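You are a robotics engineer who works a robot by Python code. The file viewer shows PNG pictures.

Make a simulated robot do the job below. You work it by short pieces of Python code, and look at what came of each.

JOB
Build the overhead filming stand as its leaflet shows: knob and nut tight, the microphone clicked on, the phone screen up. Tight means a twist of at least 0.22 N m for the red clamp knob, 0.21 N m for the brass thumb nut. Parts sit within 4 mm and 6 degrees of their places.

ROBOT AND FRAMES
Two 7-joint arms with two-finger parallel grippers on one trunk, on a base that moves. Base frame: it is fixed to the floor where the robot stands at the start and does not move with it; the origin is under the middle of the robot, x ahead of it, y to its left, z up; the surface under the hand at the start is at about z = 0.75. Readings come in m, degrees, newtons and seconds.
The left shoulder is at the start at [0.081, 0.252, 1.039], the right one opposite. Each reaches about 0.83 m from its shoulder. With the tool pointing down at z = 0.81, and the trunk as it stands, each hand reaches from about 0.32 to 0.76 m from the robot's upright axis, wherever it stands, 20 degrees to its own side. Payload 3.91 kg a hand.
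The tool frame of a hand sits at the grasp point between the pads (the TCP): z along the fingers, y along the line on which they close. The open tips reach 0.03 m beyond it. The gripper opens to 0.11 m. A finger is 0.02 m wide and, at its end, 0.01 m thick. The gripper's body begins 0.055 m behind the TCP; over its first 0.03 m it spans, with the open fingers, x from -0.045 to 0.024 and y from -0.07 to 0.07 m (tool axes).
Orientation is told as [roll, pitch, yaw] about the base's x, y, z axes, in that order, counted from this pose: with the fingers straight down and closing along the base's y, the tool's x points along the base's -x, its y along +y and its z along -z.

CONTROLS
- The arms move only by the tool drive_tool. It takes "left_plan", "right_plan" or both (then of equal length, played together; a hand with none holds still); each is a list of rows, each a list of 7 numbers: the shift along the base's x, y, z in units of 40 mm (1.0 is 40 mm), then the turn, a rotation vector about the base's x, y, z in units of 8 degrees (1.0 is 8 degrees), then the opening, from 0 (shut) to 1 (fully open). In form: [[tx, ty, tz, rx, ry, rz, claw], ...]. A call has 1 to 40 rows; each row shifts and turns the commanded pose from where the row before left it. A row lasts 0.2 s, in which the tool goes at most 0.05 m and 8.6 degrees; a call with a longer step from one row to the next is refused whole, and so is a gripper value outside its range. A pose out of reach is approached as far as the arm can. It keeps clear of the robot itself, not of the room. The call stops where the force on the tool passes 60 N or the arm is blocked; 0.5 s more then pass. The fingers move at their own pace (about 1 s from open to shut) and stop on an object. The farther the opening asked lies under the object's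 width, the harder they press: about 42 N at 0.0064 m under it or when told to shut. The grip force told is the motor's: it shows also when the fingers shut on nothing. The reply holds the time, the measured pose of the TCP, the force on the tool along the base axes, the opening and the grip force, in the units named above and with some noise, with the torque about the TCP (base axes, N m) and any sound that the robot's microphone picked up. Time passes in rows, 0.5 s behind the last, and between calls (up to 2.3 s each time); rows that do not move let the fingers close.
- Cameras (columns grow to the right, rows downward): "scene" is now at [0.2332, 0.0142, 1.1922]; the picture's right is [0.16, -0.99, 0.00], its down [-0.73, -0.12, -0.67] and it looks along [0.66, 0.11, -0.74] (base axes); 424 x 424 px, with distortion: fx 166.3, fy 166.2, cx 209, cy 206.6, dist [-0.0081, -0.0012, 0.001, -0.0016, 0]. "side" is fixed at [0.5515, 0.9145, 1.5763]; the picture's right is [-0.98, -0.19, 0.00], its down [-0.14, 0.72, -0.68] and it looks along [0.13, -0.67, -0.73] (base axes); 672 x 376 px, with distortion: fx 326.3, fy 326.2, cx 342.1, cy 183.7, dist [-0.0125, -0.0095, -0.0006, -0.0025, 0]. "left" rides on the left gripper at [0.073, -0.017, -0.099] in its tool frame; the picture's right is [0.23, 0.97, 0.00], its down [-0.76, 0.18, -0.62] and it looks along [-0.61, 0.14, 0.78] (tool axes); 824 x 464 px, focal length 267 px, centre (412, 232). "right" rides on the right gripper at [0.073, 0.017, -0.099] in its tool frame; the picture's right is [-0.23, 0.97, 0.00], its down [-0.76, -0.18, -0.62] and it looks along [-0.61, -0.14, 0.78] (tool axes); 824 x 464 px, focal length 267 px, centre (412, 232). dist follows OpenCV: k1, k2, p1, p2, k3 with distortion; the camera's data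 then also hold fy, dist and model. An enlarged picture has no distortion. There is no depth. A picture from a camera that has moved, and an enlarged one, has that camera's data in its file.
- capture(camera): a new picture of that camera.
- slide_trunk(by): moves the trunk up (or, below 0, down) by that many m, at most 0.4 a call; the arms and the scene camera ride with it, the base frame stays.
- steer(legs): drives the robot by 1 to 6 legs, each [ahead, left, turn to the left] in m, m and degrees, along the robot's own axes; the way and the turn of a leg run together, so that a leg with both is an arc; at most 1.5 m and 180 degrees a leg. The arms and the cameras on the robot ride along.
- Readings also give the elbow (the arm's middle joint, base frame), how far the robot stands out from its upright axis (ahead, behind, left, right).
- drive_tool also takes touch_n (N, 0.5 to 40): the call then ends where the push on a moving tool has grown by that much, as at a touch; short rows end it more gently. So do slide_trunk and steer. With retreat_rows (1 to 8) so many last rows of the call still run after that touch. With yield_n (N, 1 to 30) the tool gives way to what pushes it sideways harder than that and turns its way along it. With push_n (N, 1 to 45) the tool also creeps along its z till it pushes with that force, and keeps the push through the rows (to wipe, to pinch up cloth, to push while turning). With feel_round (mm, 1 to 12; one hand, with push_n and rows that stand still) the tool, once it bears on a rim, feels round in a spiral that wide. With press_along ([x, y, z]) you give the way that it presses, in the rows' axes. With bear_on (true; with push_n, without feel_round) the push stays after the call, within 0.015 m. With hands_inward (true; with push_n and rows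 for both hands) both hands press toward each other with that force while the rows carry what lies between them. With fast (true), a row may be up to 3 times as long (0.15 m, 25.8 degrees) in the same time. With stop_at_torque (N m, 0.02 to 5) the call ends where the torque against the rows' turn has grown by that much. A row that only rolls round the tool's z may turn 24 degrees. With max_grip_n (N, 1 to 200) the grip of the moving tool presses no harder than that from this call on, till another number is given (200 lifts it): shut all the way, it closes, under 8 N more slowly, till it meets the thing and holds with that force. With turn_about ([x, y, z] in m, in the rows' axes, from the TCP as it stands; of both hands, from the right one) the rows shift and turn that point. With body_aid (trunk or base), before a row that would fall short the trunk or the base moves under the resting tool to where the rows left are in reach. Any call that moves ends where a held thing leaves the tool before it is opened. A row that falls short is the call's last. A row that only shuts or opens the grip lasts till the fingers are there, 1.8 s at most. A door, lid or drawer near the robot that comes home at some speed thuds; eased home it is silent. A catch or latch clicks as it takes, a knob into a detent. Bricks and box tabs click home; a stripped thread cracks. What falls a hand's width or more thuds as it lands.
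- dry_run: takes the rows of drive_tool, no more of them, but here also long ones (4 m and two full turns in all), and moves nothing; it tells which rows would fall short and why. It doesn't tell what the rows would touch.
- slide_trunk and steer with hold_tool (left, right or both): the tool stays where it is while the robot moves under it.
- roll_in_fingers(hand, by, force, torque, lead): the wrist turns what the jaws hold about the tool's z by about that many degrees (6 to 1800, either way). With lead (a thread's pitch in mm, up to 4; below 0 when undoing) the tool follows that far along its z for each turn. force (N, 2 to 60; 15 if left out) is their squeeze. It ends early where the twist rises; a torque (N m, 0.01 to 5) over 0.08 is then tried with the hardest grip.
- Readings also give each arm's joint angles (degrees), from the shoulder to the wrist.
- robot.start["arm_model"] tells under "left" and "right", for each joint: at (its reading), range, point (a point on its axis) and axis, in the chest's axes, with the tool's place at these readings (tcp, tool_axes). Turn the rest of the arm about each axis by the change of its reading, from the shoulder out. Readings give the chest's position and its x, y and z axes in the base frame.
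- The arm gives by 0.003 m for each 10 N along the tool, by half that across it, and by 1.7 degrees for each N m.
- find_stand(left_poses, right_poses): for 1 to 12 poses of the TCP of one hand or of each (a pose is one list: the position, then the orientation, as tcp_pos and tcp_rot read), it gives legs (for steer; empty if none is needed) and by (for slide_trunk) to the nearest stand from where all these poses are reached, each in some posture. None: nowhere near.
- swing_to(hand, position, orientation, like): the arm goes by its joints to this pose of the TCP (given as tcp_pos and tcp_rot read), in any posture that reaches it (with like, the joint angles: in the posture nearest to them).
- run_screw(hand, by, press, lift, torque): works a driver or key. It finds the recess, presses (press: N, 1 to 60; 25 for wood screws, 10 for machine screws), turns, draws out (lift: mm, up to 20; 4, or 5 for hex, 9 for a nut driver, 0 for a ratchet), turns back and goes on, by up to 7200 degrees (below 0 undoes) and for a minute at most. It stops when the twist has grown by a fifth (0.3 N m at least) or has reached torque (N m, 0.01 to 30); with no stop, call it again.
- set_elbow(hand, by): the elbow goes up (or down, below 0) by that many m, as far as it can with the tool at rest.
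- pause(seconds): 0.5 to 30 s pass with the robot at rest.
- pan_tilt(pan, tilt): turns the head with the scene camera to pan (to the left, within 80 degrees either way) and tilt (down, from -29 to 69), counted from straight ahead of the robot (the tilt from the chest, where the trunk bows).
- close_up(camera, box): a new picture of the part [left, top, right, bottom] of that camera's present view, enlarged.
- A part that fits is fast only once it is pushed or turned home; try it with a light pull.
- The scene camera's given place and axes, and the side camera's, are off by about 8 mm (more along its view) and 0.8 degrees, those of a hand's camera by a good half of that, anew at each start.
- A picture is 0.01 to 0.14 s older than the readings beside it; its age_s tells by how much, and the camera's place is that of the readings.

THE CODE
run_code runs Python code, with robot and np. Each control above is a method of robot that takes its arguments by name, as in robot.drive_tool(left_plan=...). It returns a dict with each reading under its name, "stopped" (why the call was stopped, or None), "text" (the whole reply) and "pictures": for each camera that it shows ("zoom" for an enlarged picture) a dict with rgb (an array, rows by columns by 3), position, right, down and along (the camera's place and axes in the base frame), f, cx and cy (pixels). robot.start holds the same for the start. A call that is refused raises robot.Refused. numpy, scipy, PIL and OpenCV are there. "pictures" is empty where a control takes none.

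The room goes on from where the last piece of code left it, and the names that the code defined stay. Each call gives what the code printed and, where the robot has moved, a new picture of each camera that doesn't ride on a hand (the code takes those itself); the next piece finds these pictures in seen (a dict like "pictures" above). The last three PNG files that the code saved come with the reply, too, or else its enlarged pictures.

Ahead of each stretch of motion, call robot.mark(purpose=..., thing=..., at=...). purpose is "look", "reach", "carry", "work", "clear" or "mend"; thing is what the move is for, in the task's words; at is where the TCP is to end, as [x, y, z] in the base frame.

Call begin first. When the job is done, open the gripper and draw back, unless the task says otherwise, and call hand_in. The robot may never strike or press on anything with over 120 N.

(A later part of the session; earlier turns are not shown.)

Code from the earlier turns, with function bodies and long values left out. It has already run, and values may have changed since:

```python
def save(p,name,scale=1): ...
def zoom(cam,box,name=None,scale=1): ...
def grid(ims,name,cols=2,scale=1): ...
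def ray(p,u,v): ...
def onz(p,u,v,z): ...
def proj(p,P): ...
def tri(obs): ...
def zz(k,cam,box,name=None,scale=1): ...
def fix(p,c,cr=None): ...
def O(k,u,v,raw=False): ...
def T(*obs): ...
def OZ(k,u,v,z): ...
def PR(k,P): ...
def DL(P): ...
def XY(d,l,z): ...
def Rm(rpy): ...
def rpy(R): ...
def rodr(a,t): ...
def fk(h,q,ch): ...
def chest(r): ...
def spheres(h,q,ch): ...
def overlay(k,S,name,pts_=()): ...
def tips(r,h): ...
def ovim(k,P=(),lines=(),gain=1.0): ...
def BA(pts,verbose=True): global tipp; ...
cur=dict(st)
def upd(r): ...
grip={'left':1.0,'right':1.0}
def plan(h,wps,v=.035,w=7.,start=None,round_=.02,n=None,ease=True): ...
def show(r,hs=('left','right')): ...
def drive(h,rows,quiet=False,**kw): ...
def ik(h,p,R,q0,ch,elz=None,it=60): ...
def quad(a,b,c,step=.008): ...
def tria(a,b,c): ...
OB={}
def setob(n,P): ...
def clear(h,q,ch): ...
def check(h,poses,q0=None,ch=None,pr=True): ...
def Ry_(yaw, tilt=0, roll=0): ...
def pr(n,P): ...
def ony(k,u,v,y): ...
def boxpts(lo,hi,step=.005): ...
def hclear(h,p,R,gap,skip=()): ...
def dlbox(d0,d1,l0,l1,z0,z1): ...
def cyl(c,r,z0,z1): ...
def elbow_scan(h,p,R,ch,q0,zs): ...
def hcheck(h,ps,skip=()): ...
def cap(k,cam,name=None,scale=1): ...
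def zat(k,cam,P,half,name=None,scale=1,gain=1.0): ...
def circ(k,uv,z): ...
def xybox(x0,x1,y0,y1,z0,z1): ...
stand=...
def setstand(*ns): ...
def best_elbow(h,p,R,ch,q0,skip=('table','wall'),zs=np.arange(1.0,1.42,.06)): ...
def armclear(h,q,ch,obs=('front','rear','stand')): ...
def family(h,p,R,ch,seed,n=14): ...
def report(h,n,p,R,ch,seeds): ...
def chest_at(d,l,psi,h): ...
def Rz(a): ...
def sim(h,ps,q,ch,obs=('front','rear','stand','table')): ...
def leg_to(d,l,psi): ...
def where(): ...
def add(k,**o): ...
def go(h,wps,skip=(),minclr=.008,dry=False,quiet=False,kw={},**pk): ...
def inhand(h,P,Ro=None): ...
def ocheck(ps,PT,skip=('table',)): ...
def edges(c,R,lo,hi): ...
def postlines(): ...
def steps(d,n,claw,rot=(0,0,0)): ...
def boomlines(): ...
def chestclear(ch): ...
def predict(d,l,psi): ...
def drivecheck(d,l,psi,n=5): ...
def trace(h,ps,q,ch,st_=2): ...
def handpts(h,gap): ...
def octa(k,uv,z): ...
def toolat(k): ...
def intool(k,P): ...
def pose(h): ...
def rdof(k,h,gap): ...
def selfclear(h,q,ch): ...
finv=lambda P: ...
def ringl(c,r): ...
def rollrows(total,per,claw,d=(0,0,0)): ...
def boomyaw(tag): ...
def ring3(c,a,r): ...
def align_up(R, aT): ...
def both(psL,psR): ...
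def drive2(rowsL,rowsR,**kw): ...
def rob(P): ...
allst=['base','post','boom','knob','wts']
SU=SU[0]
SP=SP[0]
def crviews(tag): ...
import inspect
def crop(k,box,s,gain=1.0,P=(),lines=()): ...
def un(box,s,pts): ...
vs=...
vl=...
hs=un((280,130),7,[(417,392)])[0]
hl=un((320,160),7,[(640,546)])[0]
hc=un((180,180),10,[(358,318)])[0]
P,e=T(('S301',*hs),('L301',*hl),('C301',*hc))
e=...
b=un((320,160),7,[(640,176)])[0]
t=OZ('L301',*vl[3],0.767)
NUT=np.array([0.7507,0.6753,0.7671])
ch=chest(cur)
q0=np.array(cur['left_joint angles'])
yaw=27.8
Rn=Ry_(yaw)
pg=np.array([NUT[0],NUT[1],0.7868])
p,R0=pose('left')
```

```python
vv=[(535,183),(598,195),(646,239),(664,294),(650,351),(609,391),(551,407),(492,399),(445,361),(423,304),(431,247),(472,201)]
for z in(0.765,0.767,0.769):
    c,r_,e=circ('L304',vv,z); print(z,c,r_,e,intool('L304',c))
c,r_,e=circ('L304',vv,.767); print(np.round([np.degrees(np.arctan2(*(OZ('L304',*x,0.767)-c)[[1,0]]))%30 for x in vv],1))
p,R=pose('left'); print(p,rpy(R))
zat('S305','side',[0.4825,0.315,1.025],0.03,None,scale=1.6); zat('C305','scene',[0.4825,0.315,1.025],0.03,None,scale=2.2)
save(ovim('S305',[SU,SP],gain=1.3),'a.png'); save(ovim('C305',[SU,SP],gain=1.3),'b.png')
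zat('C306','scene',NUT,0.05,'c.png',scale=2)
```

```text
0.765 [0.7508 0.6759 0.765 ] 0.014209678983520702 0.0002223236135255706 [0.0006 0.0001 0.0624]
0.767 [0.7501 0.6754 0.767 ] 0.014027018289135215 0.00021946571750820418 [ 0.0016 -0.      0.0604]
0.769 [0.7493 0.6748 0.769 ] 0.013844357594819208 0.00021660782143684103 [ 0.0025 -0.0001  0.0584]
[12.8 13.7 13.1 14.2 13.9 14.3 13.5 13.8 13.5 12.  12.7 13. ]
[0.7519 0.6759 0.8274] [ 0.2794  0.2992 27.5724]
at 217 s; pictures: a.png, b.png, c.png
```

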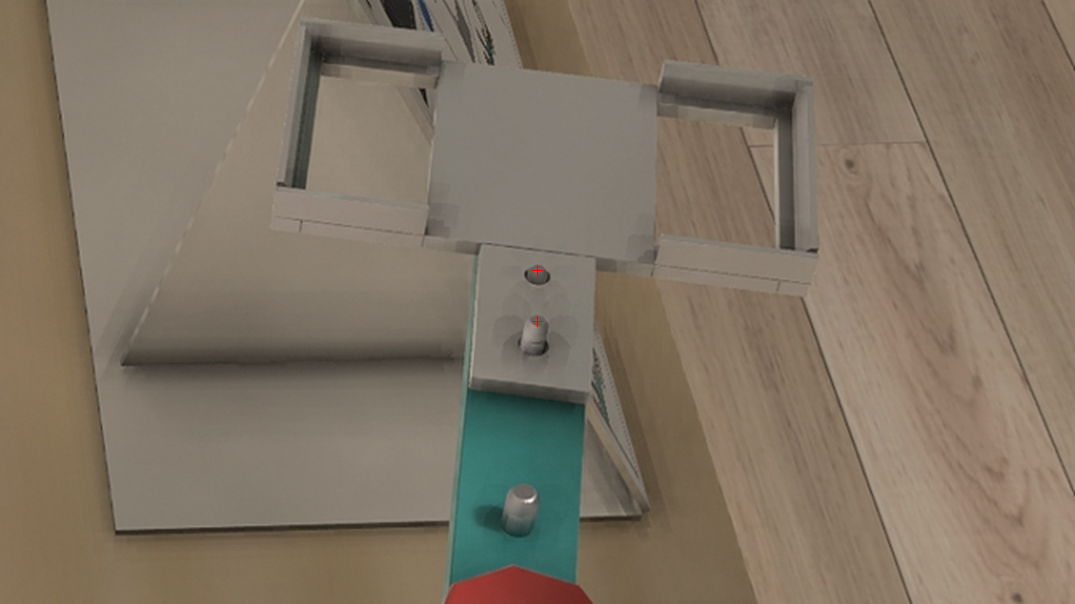

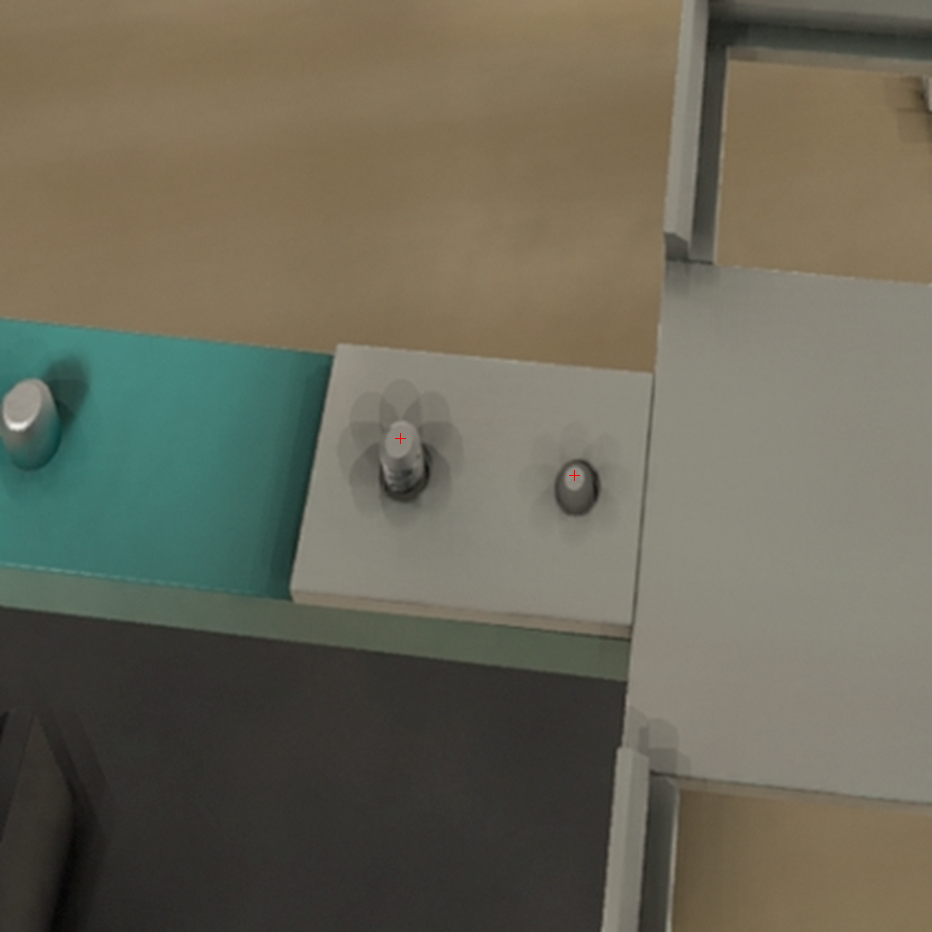

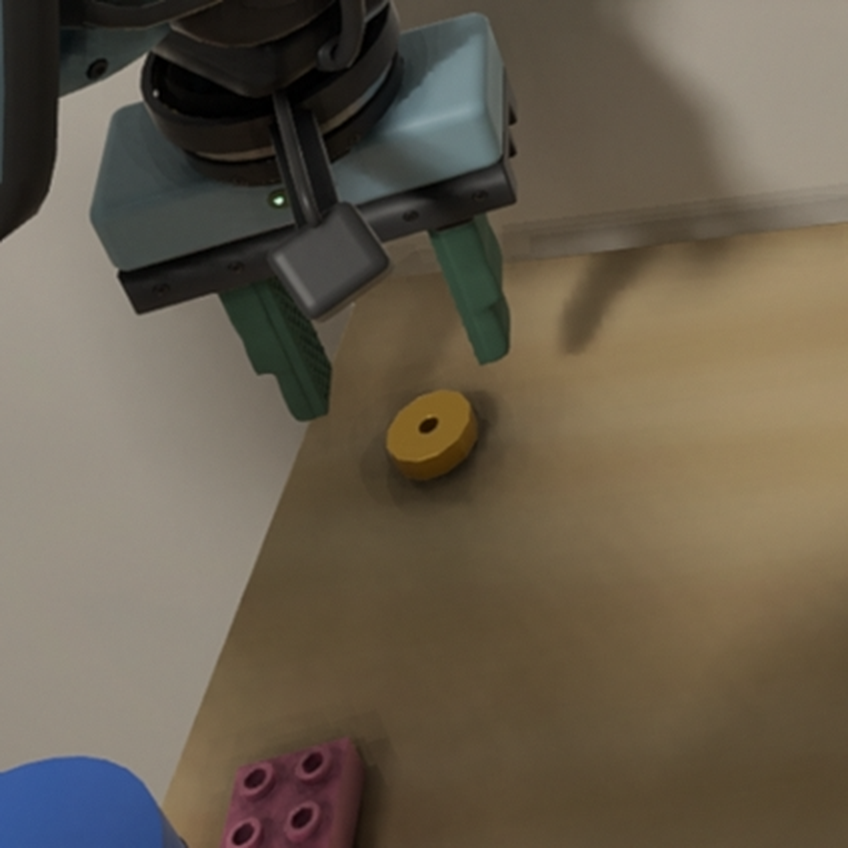

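```python
p,R=pose('left')
tgt=p+R@np.array([0.002,0,0.0595-0.0198])
r=go('left',[(tgt,Ry_(28.1),0.36)],skip=('nut',),v=.016)
zat('L307','left',NUT,0.03,'a.png',scale=1.3)
zat('C307','scene',NUT,0.03,'b.png',scale=2)
print(toolat('L307')[0])
```

```text
4 rows err 0.000 clr (0.039, 'wall', 'wr', 0) margin [87 76 59 63 67 46 38] step 2 end [  80   53  -88   65  -97   65 -134]
hand {'wall': (0.043, 0)}
stopped: None
left joints allow a turn about the tool's z of: [30.0, -300.0]
left [0.7488 0.6755 0.7867] [ 0.1 -0.2 28. ] [-0.6  0.2 -0.3] [ 0.   -0.04  0.01] 0.0397 0.1 [  80.7   52.7  -89.5   64.8  -96.5   64.4 -133.2] [0.4787 0.7346 1.1137] DL [0.8811 0.4905 0.7867]
[0.7485 0.6756 0.7878]
at 219 s; pictures: scene, side, a.png, b.png
```

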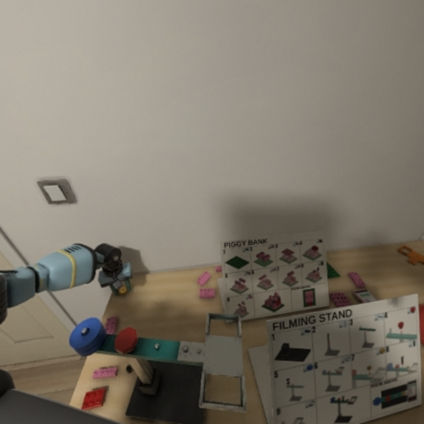

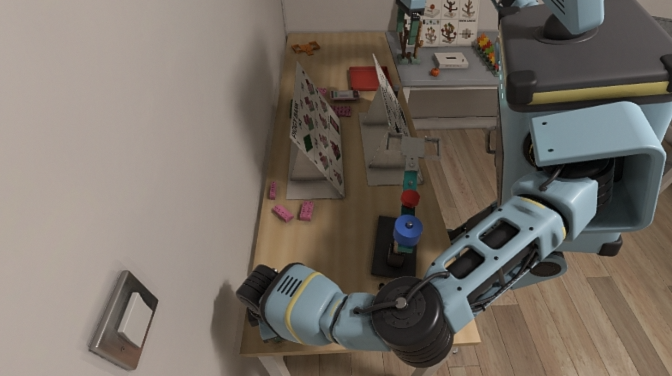

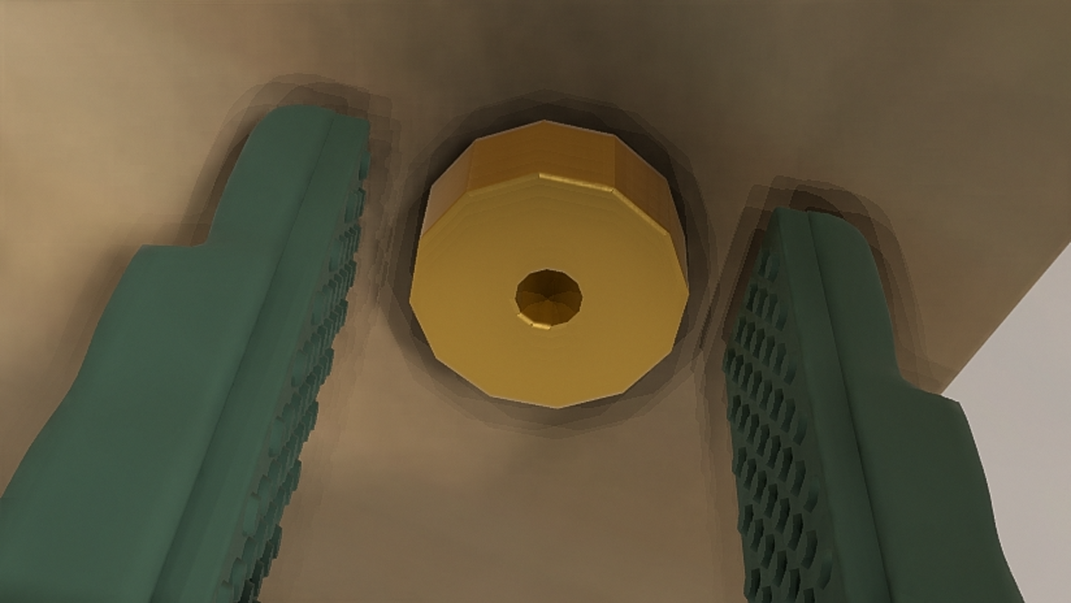

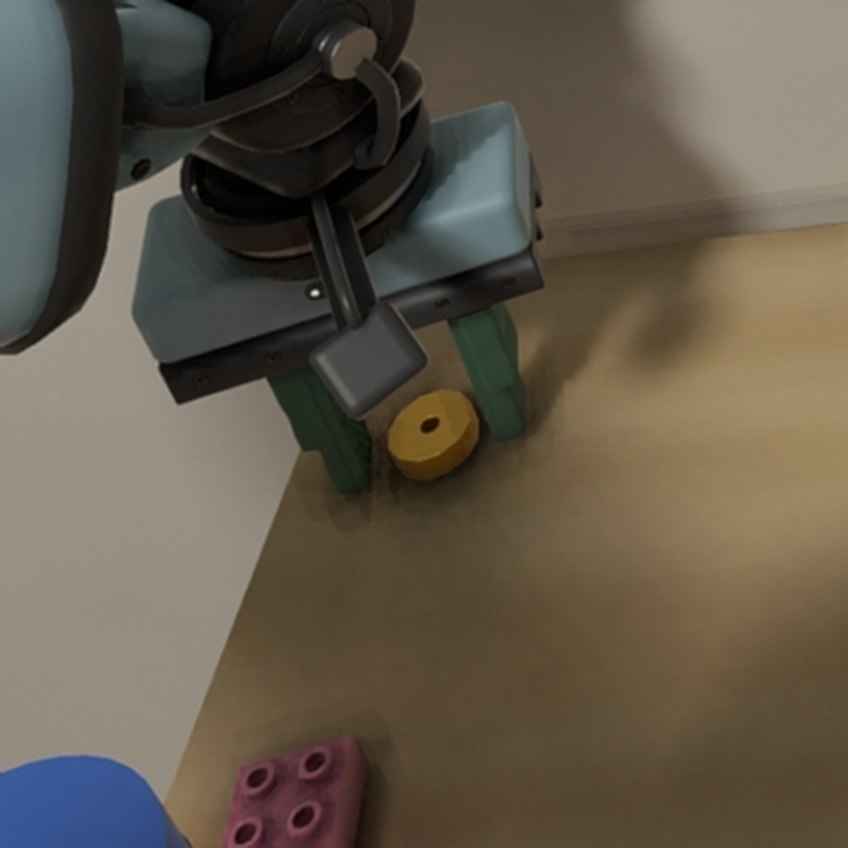

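```python
vv=[(539,174),(613,188),(670,234),(689,294),(674,353),(625,394),(557,408),(490,397),(437,359),(411,301),(418,240),(467,191)]
def nutfit(k,vv,r0=0.01392):
    p,R=toolat(k); best=None
    for dz in np.arange(0.005,0.08,0.0002):
        z=p[2]-dz; c,r_,e=circ(k,vv,z)
        if best is None or abs(r_-r0)<best[0]: best=(abs(r_-r0),c,r_,e)
    return best[1],intool(k,best[1]),best[2:],
print(nutfit('L307',vv))
for z in(0.766,0.767,0.768):
    c,r_,e=circ('L307',vv,z); print(z,c,r_,e,intool('L307',c))
# fingertip corners
p,R=toolat('L307')
for uv in[(368,119),(779,208)]:
    print(intool('L307',OZ('L307',*uv,p[2]-0.0293)))
```

```text
(array([0.749 , 0.6755, 0.768 ]), array([-0.0003, -0.0004,  0.0198]), (np.float64(0.013909717697395602), np.float64(0.0002080740308001549)))
0.766 [0.75   0.6763 0.766 ] 0.014156978138747148 0.00021177277422839216 [-0.0016 -0.0002  0.0218]
0.767 [0.7495 0.6759 0.767 ] 0.014033299980642767 0.0002099226854047065 [-0.0009 -0.0003  0.0208]
0.768 [0.749  0.6755 0.768 ] 0.013909621822468595 0.00020807259663652503 [-0.0003 -0.0004  0.0198]
[ 0.0101 -0.0209  0.0292]
[0.0097 0.0211 0.0294]
at 219 s; pictures: none, as the robot has not moved
```

```python
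r=drive('left',[[0,0,0,0,0,0,0.0]],max_grip_n=25)
zat('L308','left',NUT,0.03,'a.png',scale=1.3)
p,R=pose('left')
hov=np.array([SU[0],SU[1],1.098])
yE=215
wps=[(p+[-0.003,-0.001,0.04],Ry_(30),None),([0.69,0.60,0.98],Ry_(78),None),([0.60,0.45,1.135],Ry_(138),None),([0.50,0.345,1.14],Ry_(190),None),(hov,Ry_(yE),None)]
ps,rows=go('left',wps,skip=('nut',),dry=True,v=.04,w=7.6,round_=.03)
Q,s=sim('left',ps,np.array(cur['left_joint angles']),chest(cur),obs=('front','rear','stand','table','wall','switch'));print(s)
print([float(round(fk('left',q,chest(cur))[2][3][2],2)) for q in Q]); print(np.abs(np.array(rows))[:,3:6].max()*8, np.linalg.norm(np.array(rows)[:,:3],axis=1).max()*40)
report('left','screw',np.array([SU[0],SU[1],1.057]),Ry_(yE),chest(cur),[Q[-1]])
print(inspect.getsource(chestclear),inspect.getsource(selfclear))
```

```text
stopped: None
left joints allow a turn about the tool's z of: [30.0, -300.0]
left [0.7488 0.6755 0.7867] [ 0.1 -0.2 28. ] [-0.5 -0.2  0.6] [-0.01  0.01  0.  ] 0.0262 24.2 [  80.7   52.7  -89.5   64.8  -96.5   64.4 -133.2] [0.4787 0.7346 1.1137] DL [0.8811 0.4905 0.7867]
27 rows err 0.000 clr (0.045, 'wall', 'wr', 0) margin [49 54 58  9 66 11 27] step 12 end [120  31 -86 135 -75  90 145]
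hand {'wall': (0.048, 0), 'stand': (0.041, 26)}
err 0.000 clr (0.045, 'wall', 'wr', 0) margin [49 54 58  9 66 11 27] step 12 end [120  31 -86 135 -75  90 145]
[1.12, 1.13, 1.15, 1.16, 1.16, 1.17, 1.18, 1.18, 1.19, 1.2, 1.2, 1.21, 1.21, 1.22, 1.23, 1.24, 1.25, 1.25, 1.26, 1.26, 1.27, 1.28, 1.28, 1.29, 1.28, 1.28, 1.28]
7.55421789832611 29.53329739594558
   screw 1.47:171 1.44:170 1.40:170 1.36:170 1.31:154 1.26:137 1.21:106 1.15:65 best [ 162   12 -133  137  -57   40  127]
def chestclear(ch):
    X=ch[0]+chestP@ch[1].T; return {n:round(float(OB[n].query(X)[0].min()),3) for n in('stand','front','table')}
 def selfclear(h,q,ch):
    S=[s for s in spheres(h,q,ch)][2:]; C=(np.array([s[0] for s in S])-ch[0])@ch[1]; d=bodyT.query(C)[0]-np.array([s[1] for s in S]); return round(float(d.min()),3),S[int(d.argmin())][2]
at 220 s; pictures: scene, side, a.png
```

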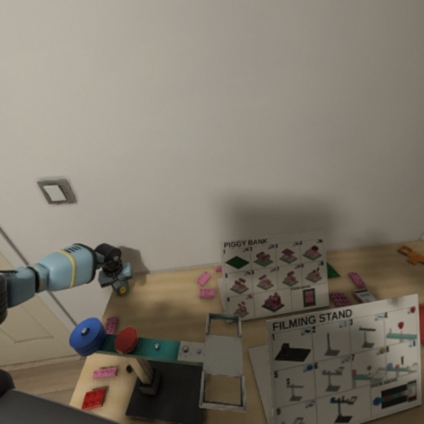

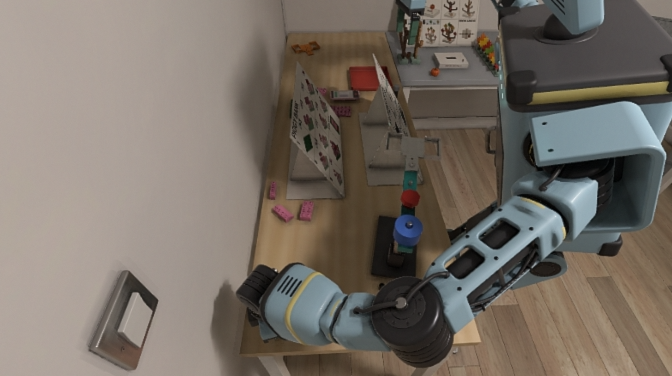

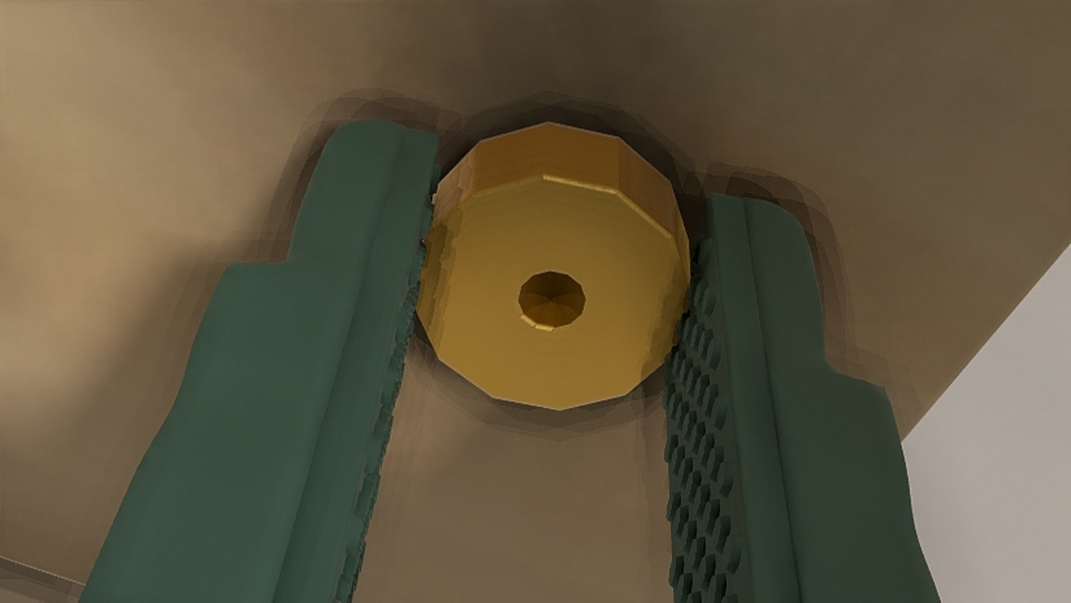

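```python
test=rows+[[0,0,-0.041/.04,0,0,0,0]]+[[0,0,0,0,0,-30/8,0] for _ in range(10)]
r=robot.dry_run(left_plan=test); print(r['text'][:1500])
ch=chest(cur); q=Q[-1]
for y in range(215,-100,-30):
    q,e=ik('left',np.array([SU[0],SU[1],1.057]),Ry_(y),q,ch); print(y,round(e,4),q.round(),selfclear('left',q,ch))
```

```text
every row is in reach
215 0.0 [116.  31. -90. 137. -83.  87. 146.] (0.053, 'wr')
185 0.0 [114.  31. -89. 137. -83.  89. 116.] (0.053, 'wr')
155 0.0 [113.  31. -88. 137. -83.  90.  86.] (0.054, 'wr')
125 0.0 [112.  31. -87. 137. -83.  91.  57.] (0.054, 'wr')
95 0.0 [111.  31. -86. 137. -84.  92.  27.] (0.054, 'wr')
65 0.0 [110.  30. -85. 137. -84.  93.  -3.] (0.054, 'wr')
35 0.0 [109.  30. -84. 137. -84.  94. -33.] (0.054, 'wr')
5 0.0 [108.  30. -83. 137. -84.  95. -63.] (0.047, 'cam')
-25 0.0 [107.  30. -82. 137. -85.  96. -93.] (0.042, 'cam')
-55 0.0 [ 106.   30.  -81.  137.  -85.   96. -123.] (0.054, 'wr')
-85 0.0 [ 105.   30.  -81.  137.  -85.   97. -153.] (0.053, 'wr')
at 220 s; pictures: scene, side
```

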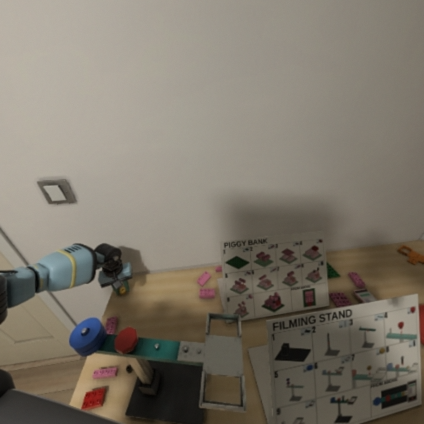

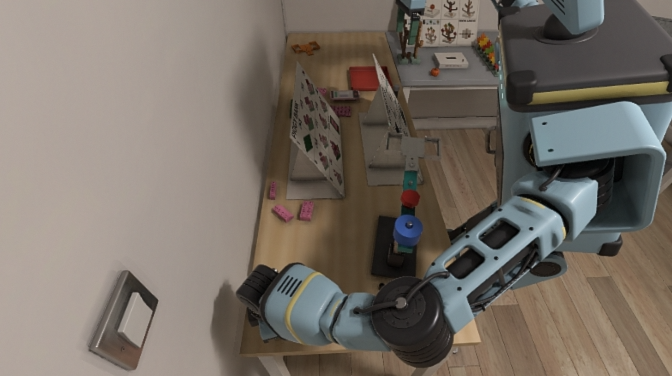

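```python
robot.mark(purpose='carry',thing='brass thumb nut',at=[float(SU[0]),float(SU[1]),1.064])
r=go('left',wps,skip=('nut',),v=.04,w=7.6,round_=.03)
OB.pop('nut',None)
zat('L309','left',SU+[0,0,.012],0.04,None,scale=1.3); save(ovim('L309',[SU,SP]),'a.png')
zat('C309','scene',SU+[0,0,.02],0.04,None,scale=2.2); save(ovim('C309',[SU,SP],gain=1.2),'b.png')
zat('S309','side',SU+[0,0,.02],0.04,None,scale=1.3); save(ovim('S309',[SU,SP],gain=1.2),'c.png')
print(toolat('L309')[0],rpy(toolat('L309')[1]))
```

```text
27 rows err 0.000 clr (0.045, 'wall', 'wr', 0) margin [49 54 58  9 66 11 27] step 12 end [120  31 -86 135 -75  90 145]
hand {'wall': (0.048, 0), 'stand': (0.041, 26)}
stopped: None
left joints allow a turn about the tool's z of: [320.0, -30.0]
left [0.4836 0.3265 1.097 ] [  -0.1    0.2 -145. ] [-0.5  0.  -0.8] [ 0.   -0.01  0.05] 0.0262 24.5 [120.2  30.4 -85.4 135.  -74.7  90.4 145.1] [0.5633 0.6227 1.279 ] DL [0.5445 0.2098 1.097 ]
[0.4831 0.3262 1.0972] [  -0.3452    0.3198 -145.0391]
at 226 s; pictures: scene, side, a.png, b.png, c.png
```

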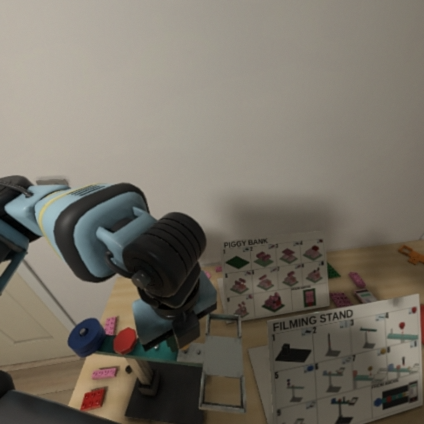

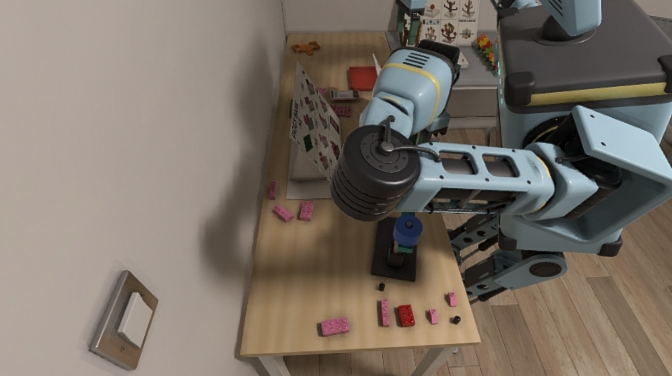

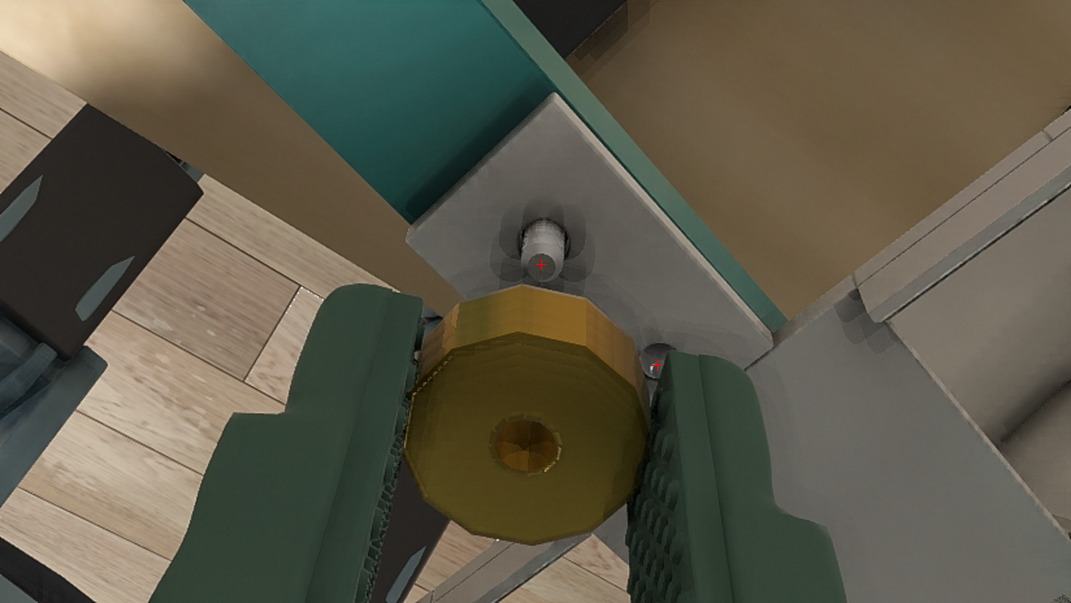

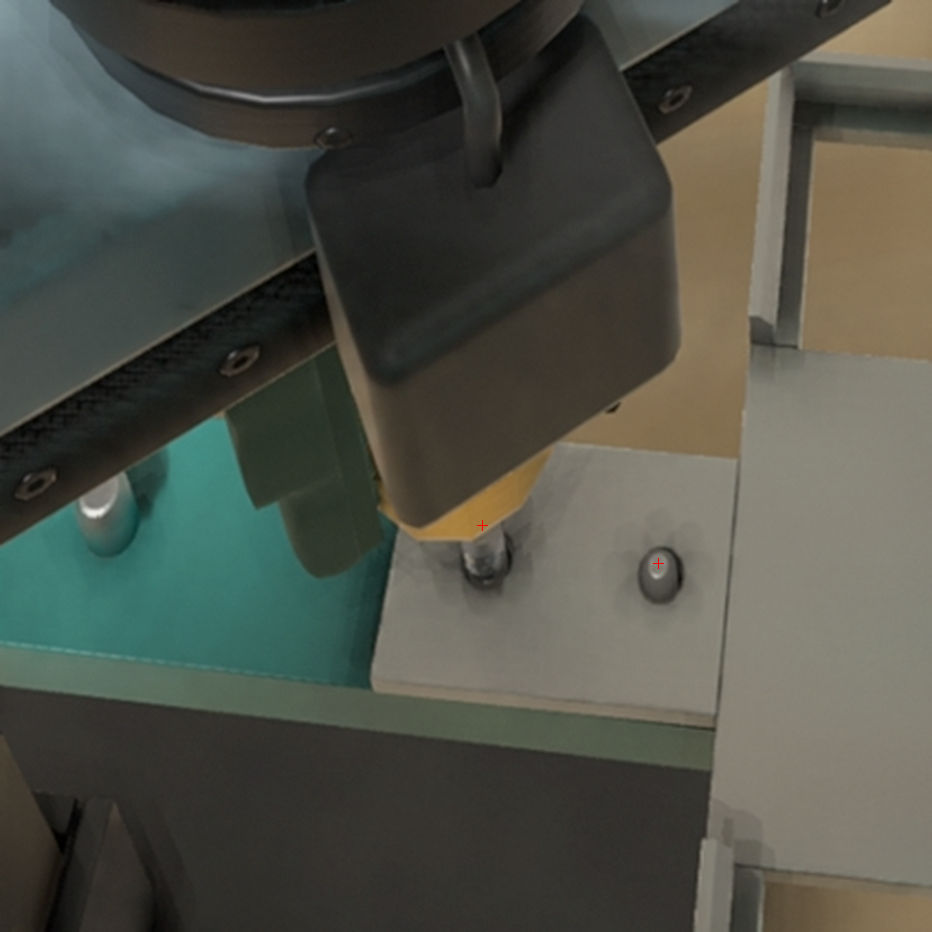

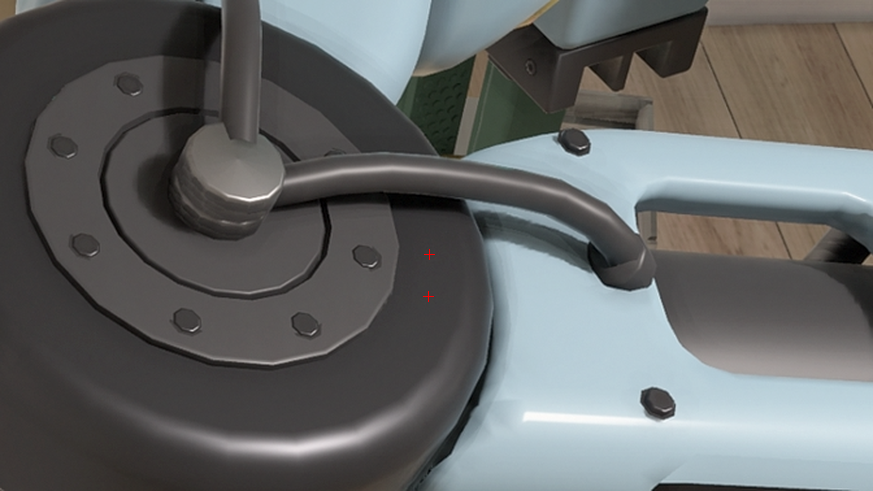

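```python
save(crop('L309',(380,180,700,560),3,gain=1.3),'a.png')
```

```text
at 226 s; pictures: a.png
```

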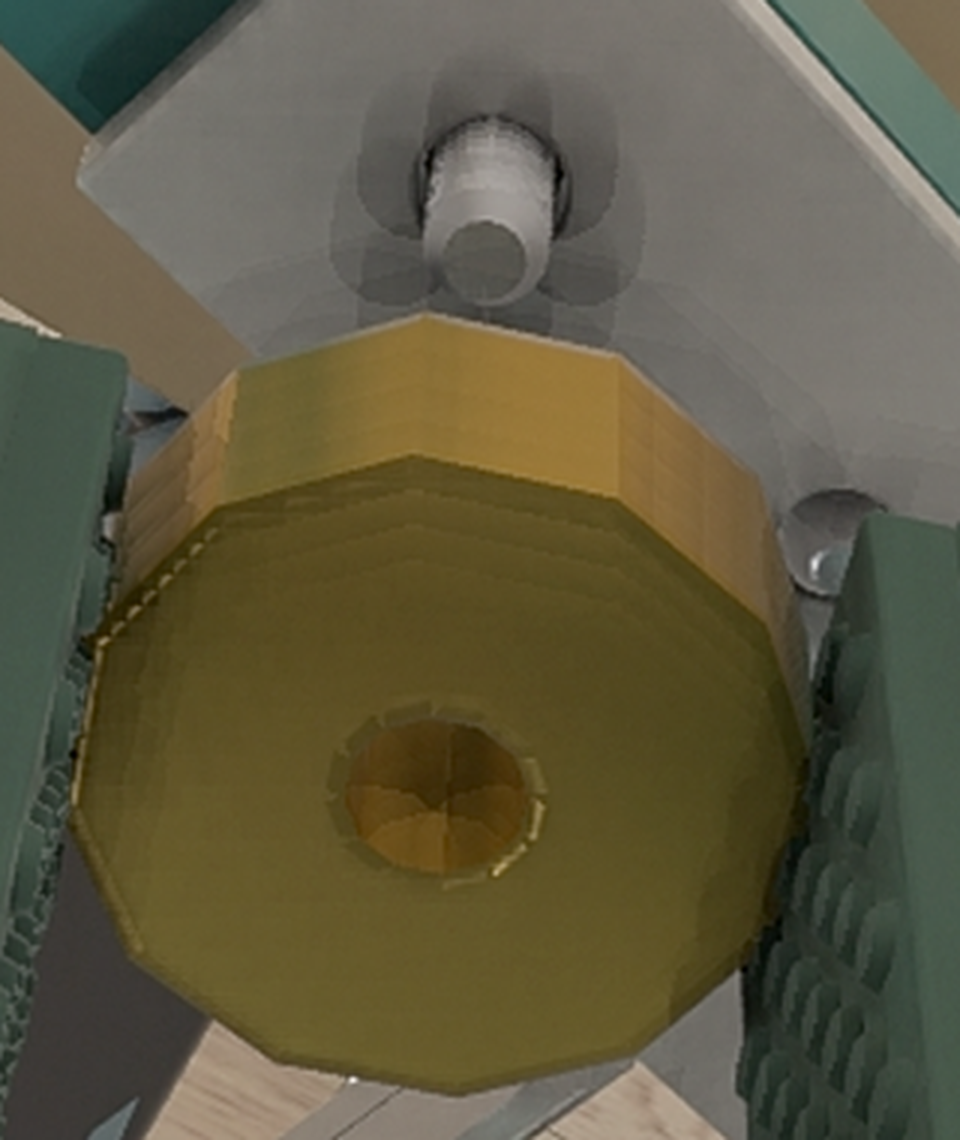

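```python
def handlines(h,p,R):
    cy=-.017 if h=='left' else .017
    return edges(p,R,[.06,cy-.02,-.13],[.098,cy+.02,-.088])+edges(p,R,[-.098,-cy-.02,-.13],[-.06,-cy+.02,-.088])+edges(p,R,[-.024,-.061,-.115],[.024,.061,-.055])
p,R=toolat('L309'); save(ovim('C309',lines=handlines('left',p,R),gain=1.2),'a.png')
p4,R4=toolat('L304'); save(ovim('S304',lines=handlines('left',p4,R4),gain=1.2),'b.png'); save(ovim('C306',lines=handlines('left',p4,R4),gain=1.2),'c.png')
b=lambda pts: un((380,180),3,pts)
vv=b([(412,456),(620,497),(767,625),(808,790),(766,945),(630,1052),(455,1093),(277,1063),(133,958),(74,803),(97,645),(215,510)])
print(nutfit('L309',vv))
st=b([(484,263)])[0]; sb=b([(493,180)])[0]
X=OZ('L309',*st,SU[2]); print(X,intool('L309',X)); X=OZ('L309',*sb,1.021); print(X,intool('L309',X))
```

```text
(array([0.482 , 0.3254, 1.0752]), array([-0.0014,  0.0001,  0.022 ]), (np.float64(0.01390915262731612), np.float64(0.0003034389102420567)))
[0.4822 0.3255 1.0299] [-0.0014  0.0003  0.0674]
[0.4824 0.3256 1.021 ] [-0.0012  0.0004  0.0762]
at 226 s; pictures: a.png, b.png, c.png
```

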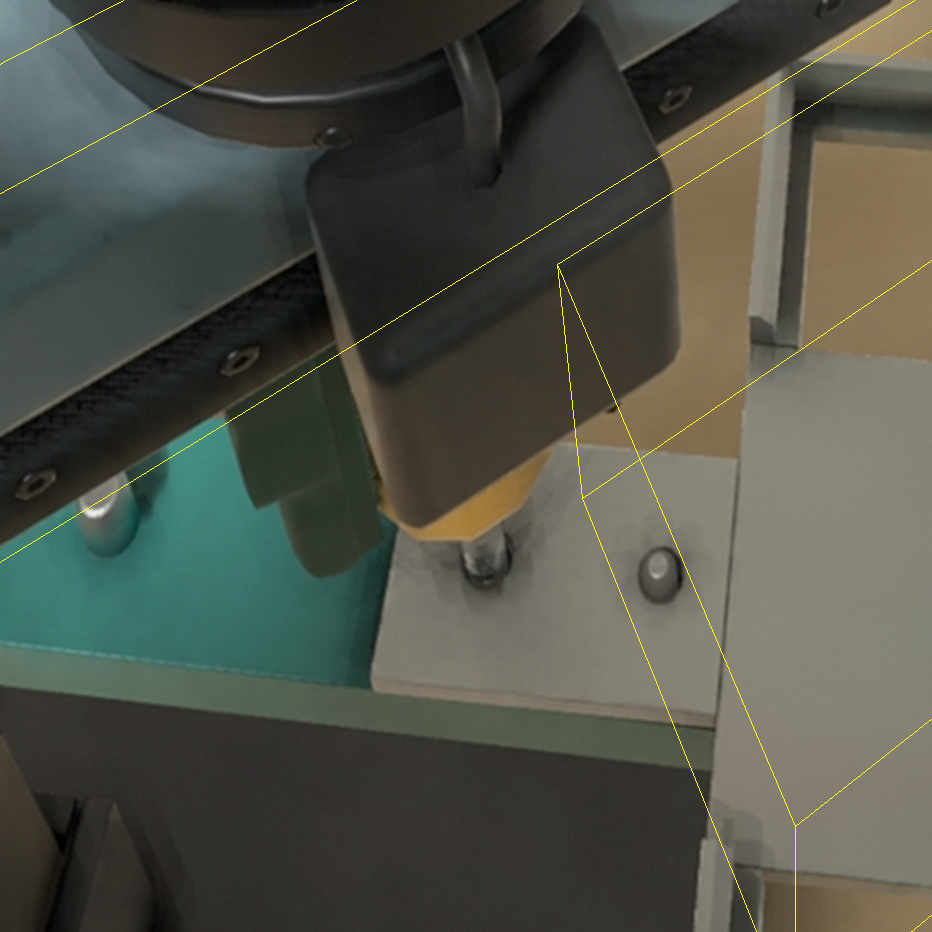

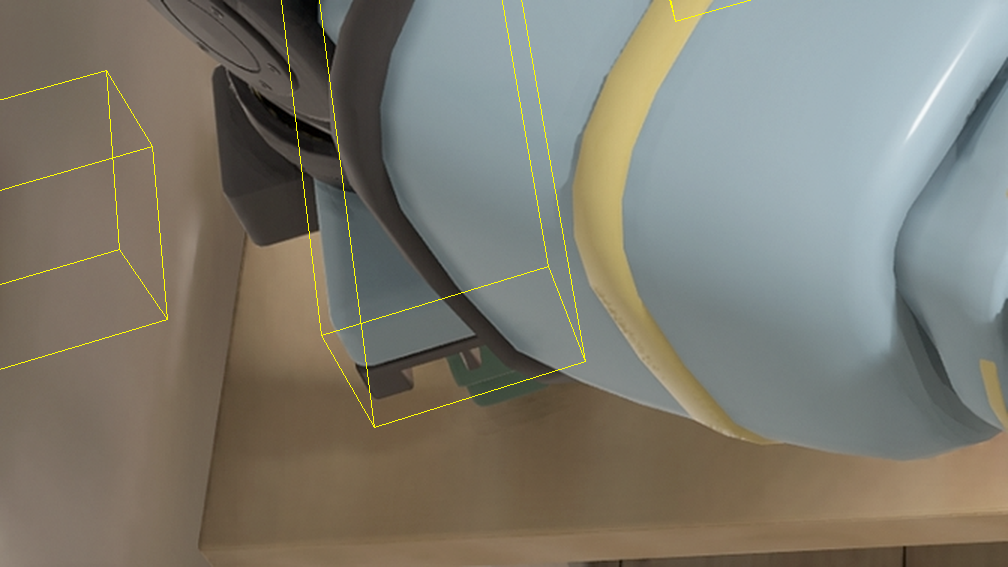

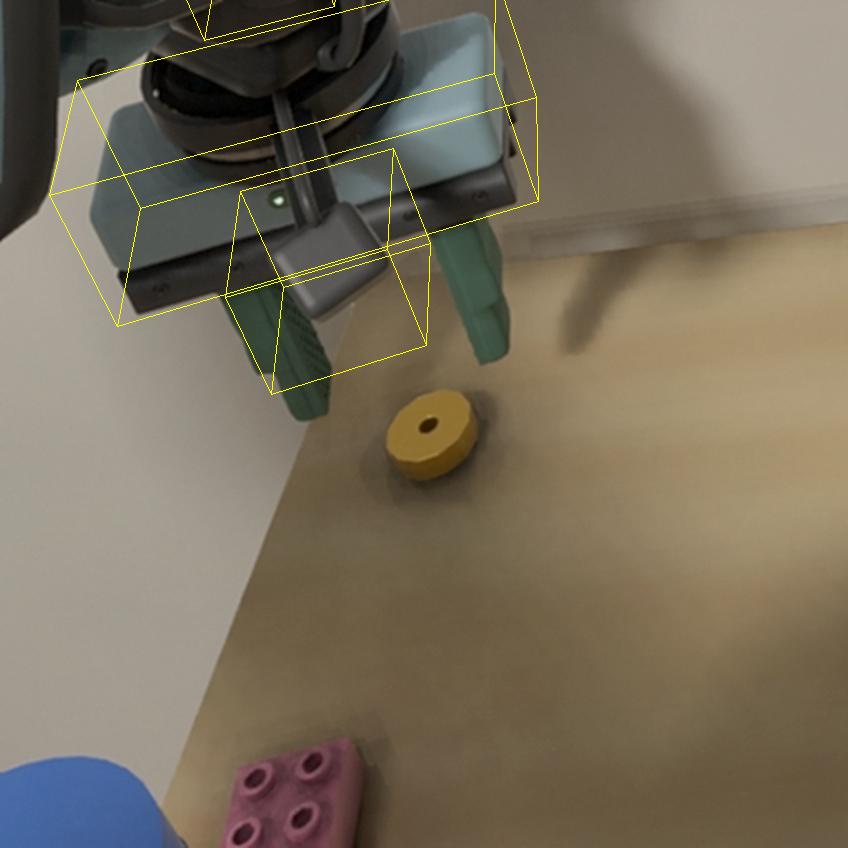

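```python
def ontoolz(k,u,v,z):
    p,R=toolat(k); o,d=O(k,u,v); o=R.T@(o-p); d=R.T@d; return o+d*(z-o[2])/d[2]
print(ontoolz('L308',552,299,.0198),ontoolz('L309',*b([(437,795)])[0],.0198))
for k,pts in(('L308',[(543,176),(617,190),(560,410),(493,399)]),('L309',b([(412,456),(620,497),(455,1093),(277,1063)]))):
    print(k,np.round([ontoolz(k,*x,.0198)[:2] for x in pts],4).tolist())
tabc=[(555,93),(407,238),(774,346)]
TABC=np.array([OZ('L309',*x,1.021) for x in tabc]); STUD=OZ('L309',*st,SU[2]); print(TABC-STUD)
p,R=pose('left'); nutT=np.array([-0.0003,0,0.0358])
tgt=STUD+[0,0,0.004]-Ry_(215)@nutT
r=go('left',[(tgt,Ry_(215),None)],v=.012,minclr=.005)
zat('L310','left',SU,0.04,None,scale=1.3); save(ovim('L310',[*TABC],gain=1.2),'a.png')
zat('C310','scene',SU+[0,0,.005],0.03,None,scale=2.2); save(ovim('C310',[SU,SP],gain=1.2),'b.png')
print(toolat('L310')[0],rpy(toolat('L310')[1]),intool('L310',STUD))
```

```text
Traceback (most recent call last):
  File "code112", line 3, in <module>
    print(ontoolz('L308',552,299,.0198),ontoolz('L309',*b([(437,795)])[0],.0198))
          ~~~~~~~^^^^^^^^^^^^^^^^^^^^^^
  File "code112", line 2, in ontoolz
    p,R=toolat(k); o,d=O(k,u,v); o=R.T@(o-p); d=R.T@d; return o+d*(z-o[2])/d[2]
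                   ^^^
ValueError: too many values to unpack (expected 2)
at 226 s; pictures: none, as the robot has not moved
```

```python
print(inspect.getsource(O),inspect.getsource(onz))
def ontoolz(k,u,v,z):
    p,R=toolat(k); A=R.T@(OZ(k,u,v,0.9)-p); B=R.T@(OZ(k,u,v,0.5)-p); d=B-A; return A+d*(z-A[2])/d[2]
print(ontoolz('L308',552,299,.0198),ontoolz('L309',*b([(437,795)])[0],.0198))
for k,pts in(('L308',[(543,176),(617,190),(560,410),(493,399)]),('L309',b([(412,456),(620,497),(455,1093),(277,1063)]))):
    print(k,np.round([ontoolz(k,*x,.0198)[:2] for x in pts],4).tolist())
tabc=[(555,93),(407,238),(774,346)]
TABC=np.array([OZ('L309',*x,1.021) for x in tabc]); STUD=OZ('L309',*st,SU[2]); print(TABC-STUD)
p,R=pose('left'); nutT=np.array([-0.0003,0,0.0358])
tgt=STUD+[0,0,0.004]-Ry_(215)@nutT
r=go('left',[(tgt,Ry_(215),None)],v=.012,minclr=.005)
zat('L310','left',SU,0.04,None,scale=1.3); save(ovim('L310',[*TABC],gain=1.2),'a.png')
zat('C310','scene',SU+[0,0,.005],0.03,None,scale=2.2); save(ovim('C310',[SU,SP],gain=1.2),'b.png')
print(toolat('L310')[0],rpy(toolat('L310')[1]),intool('L310',STUD))
```

```text
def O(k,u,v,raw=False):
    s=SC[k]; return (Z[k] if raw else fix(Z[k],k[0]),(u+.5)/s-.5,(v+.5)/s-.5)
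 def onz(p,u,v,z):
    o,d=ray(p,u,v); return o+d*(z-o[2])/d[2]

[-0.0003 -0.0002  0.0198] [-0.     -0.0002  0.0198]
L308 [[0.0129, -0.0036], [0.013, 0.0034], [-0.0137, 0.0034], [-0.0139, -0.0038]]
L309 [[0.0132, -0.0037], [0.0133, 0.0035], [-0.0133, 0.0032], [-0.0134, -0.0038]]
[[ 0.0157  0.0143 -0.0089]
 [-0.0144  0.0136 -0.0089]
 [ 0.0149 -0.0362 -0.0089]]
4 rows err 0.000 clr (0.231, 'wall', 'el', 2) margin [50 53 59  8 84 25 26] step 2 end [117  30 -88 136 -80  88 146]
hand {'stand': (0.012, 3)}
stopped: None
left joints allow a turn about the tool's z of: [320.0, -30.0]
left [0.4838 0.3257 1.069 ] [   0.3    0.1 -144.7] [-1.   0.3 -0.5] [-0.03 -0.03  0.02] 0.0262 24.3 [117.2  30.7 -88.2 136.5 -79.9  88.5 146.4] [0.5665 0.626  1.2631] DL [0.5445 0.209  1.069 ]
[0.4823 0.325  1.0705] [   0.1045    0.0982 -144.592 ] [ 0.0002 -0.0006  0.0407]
at 227 s; pictures: scene, side, a.png, b.png
```

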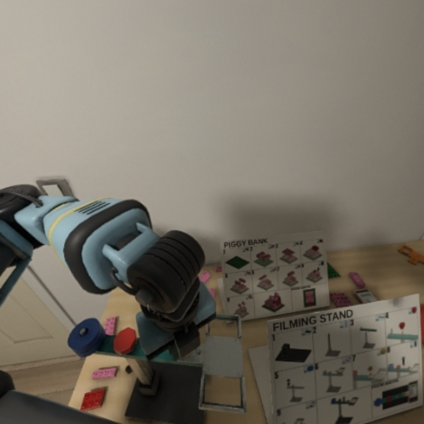

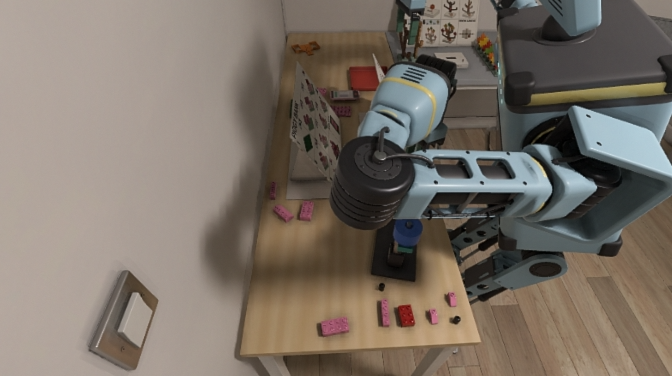

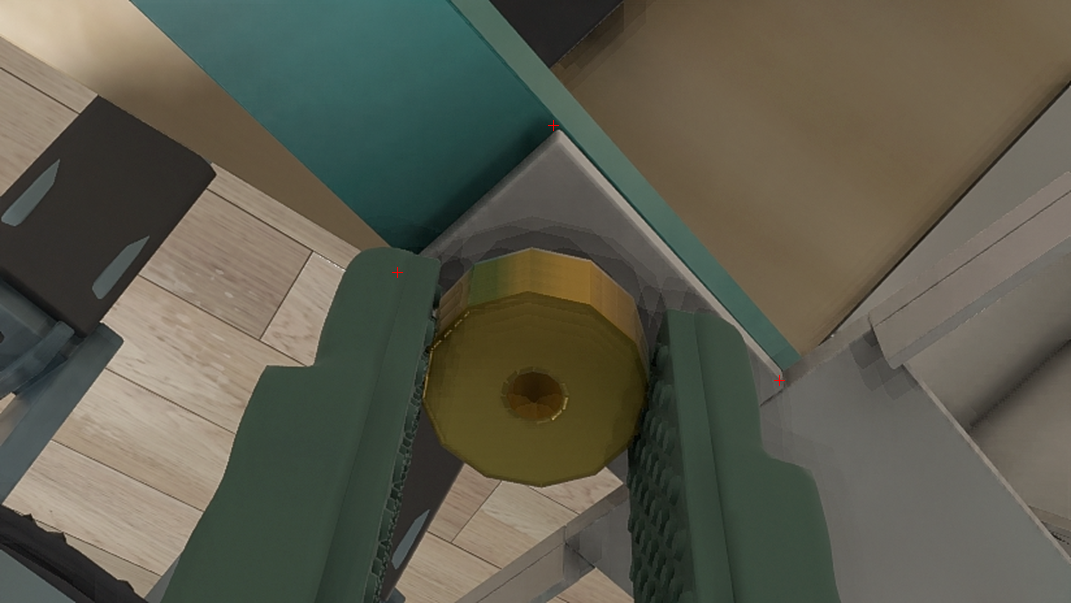

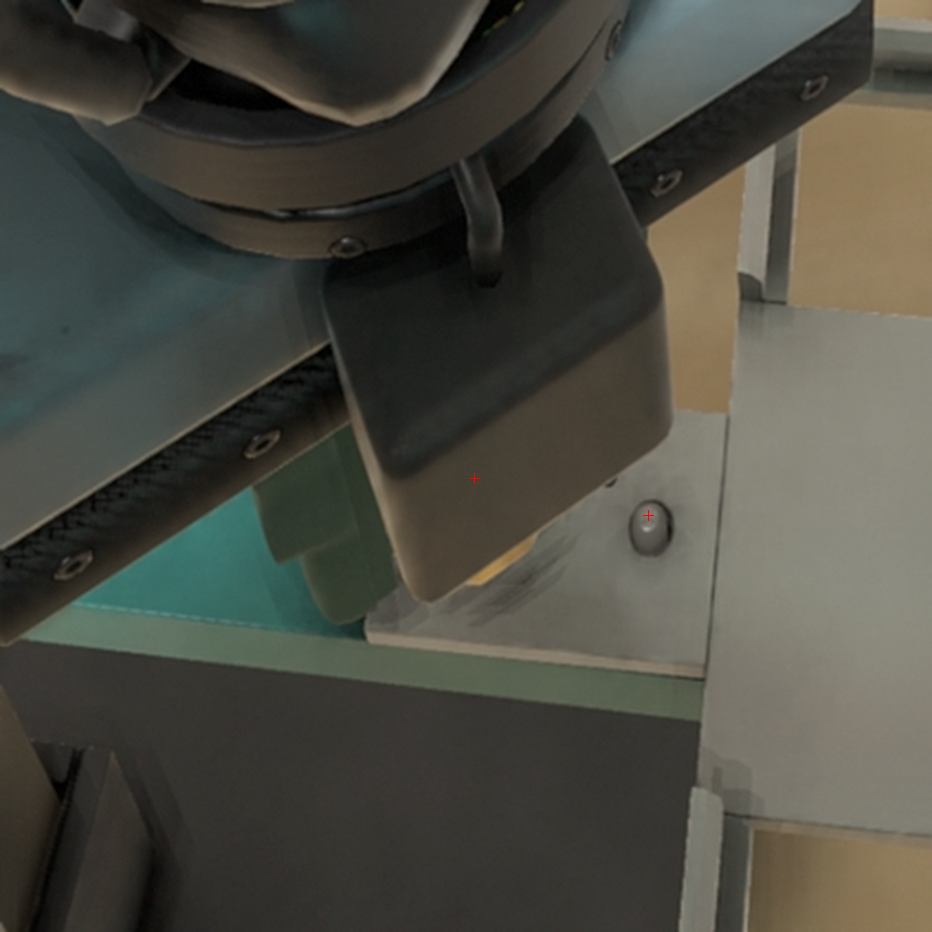

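```python
obs=np.array([OZ('L310',559,130,1.021),OZ('L310',786,378,1.021)]); dlt=(obs-TABC[[0,2]]); print(dlt)
S2=STUD+dlt.mean(0); e=intool('L310',S2); print(e)
p,R=toolat('L310'); d=R@np.array([e[0]+0.0002,e[1]+0.0001,0]); print(d)
rows=steps([d[0],d[1],-0.002],1,0)+steps([0,0,-0.010],8,0)
r=drive('left',rows,touch_n=4)
zat('L311','left',SU,0.04,None,scale=1.3); save(ovim('L311',[*TABC],gain=1.2),'a.png')
print(toolat('L311')[0],rpy(toolat('L311')[1]),intool('L311',S2))
```

```text
[[ 0.0001 -0.0009  0.    ]
 [ 0.001  -0.0002  0.    ]]
[0.0004 0.0002 0.0407]
[0.0006 0.0001 0.    ]
stopped: stopped in row 9 (left hand): the force on the tool changed by as much as was asked; the commanded pose now lies on the row's line, as far along as the tool got
left joints allow a turn about the tool's z of: [320.0, -30.0] | stopped in row 9 (left hand): the force on the tool changed by as much as was asked; the commanded pose now lies on the row's line, as far along as the tool got
left [0.4839 0.324  1.0614] [   0.2    0.1 -144.6] [-0.8  0.8  0.9] [0.03 0.03 0.04] 0.0258 23.6 [116.   30.5 -90.  136.3 -81.8  87.5 146.2] [0.5656 0.6235 1.2609] DL [0.5442 0.2073 1.0614]
[0.4828 0.3238 1.0615] [   0.1513    0.0908 -144.6706] [ 0.0006 -0.0011  0.0316]
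at 229 s; pictures: scene, side, a.png
```

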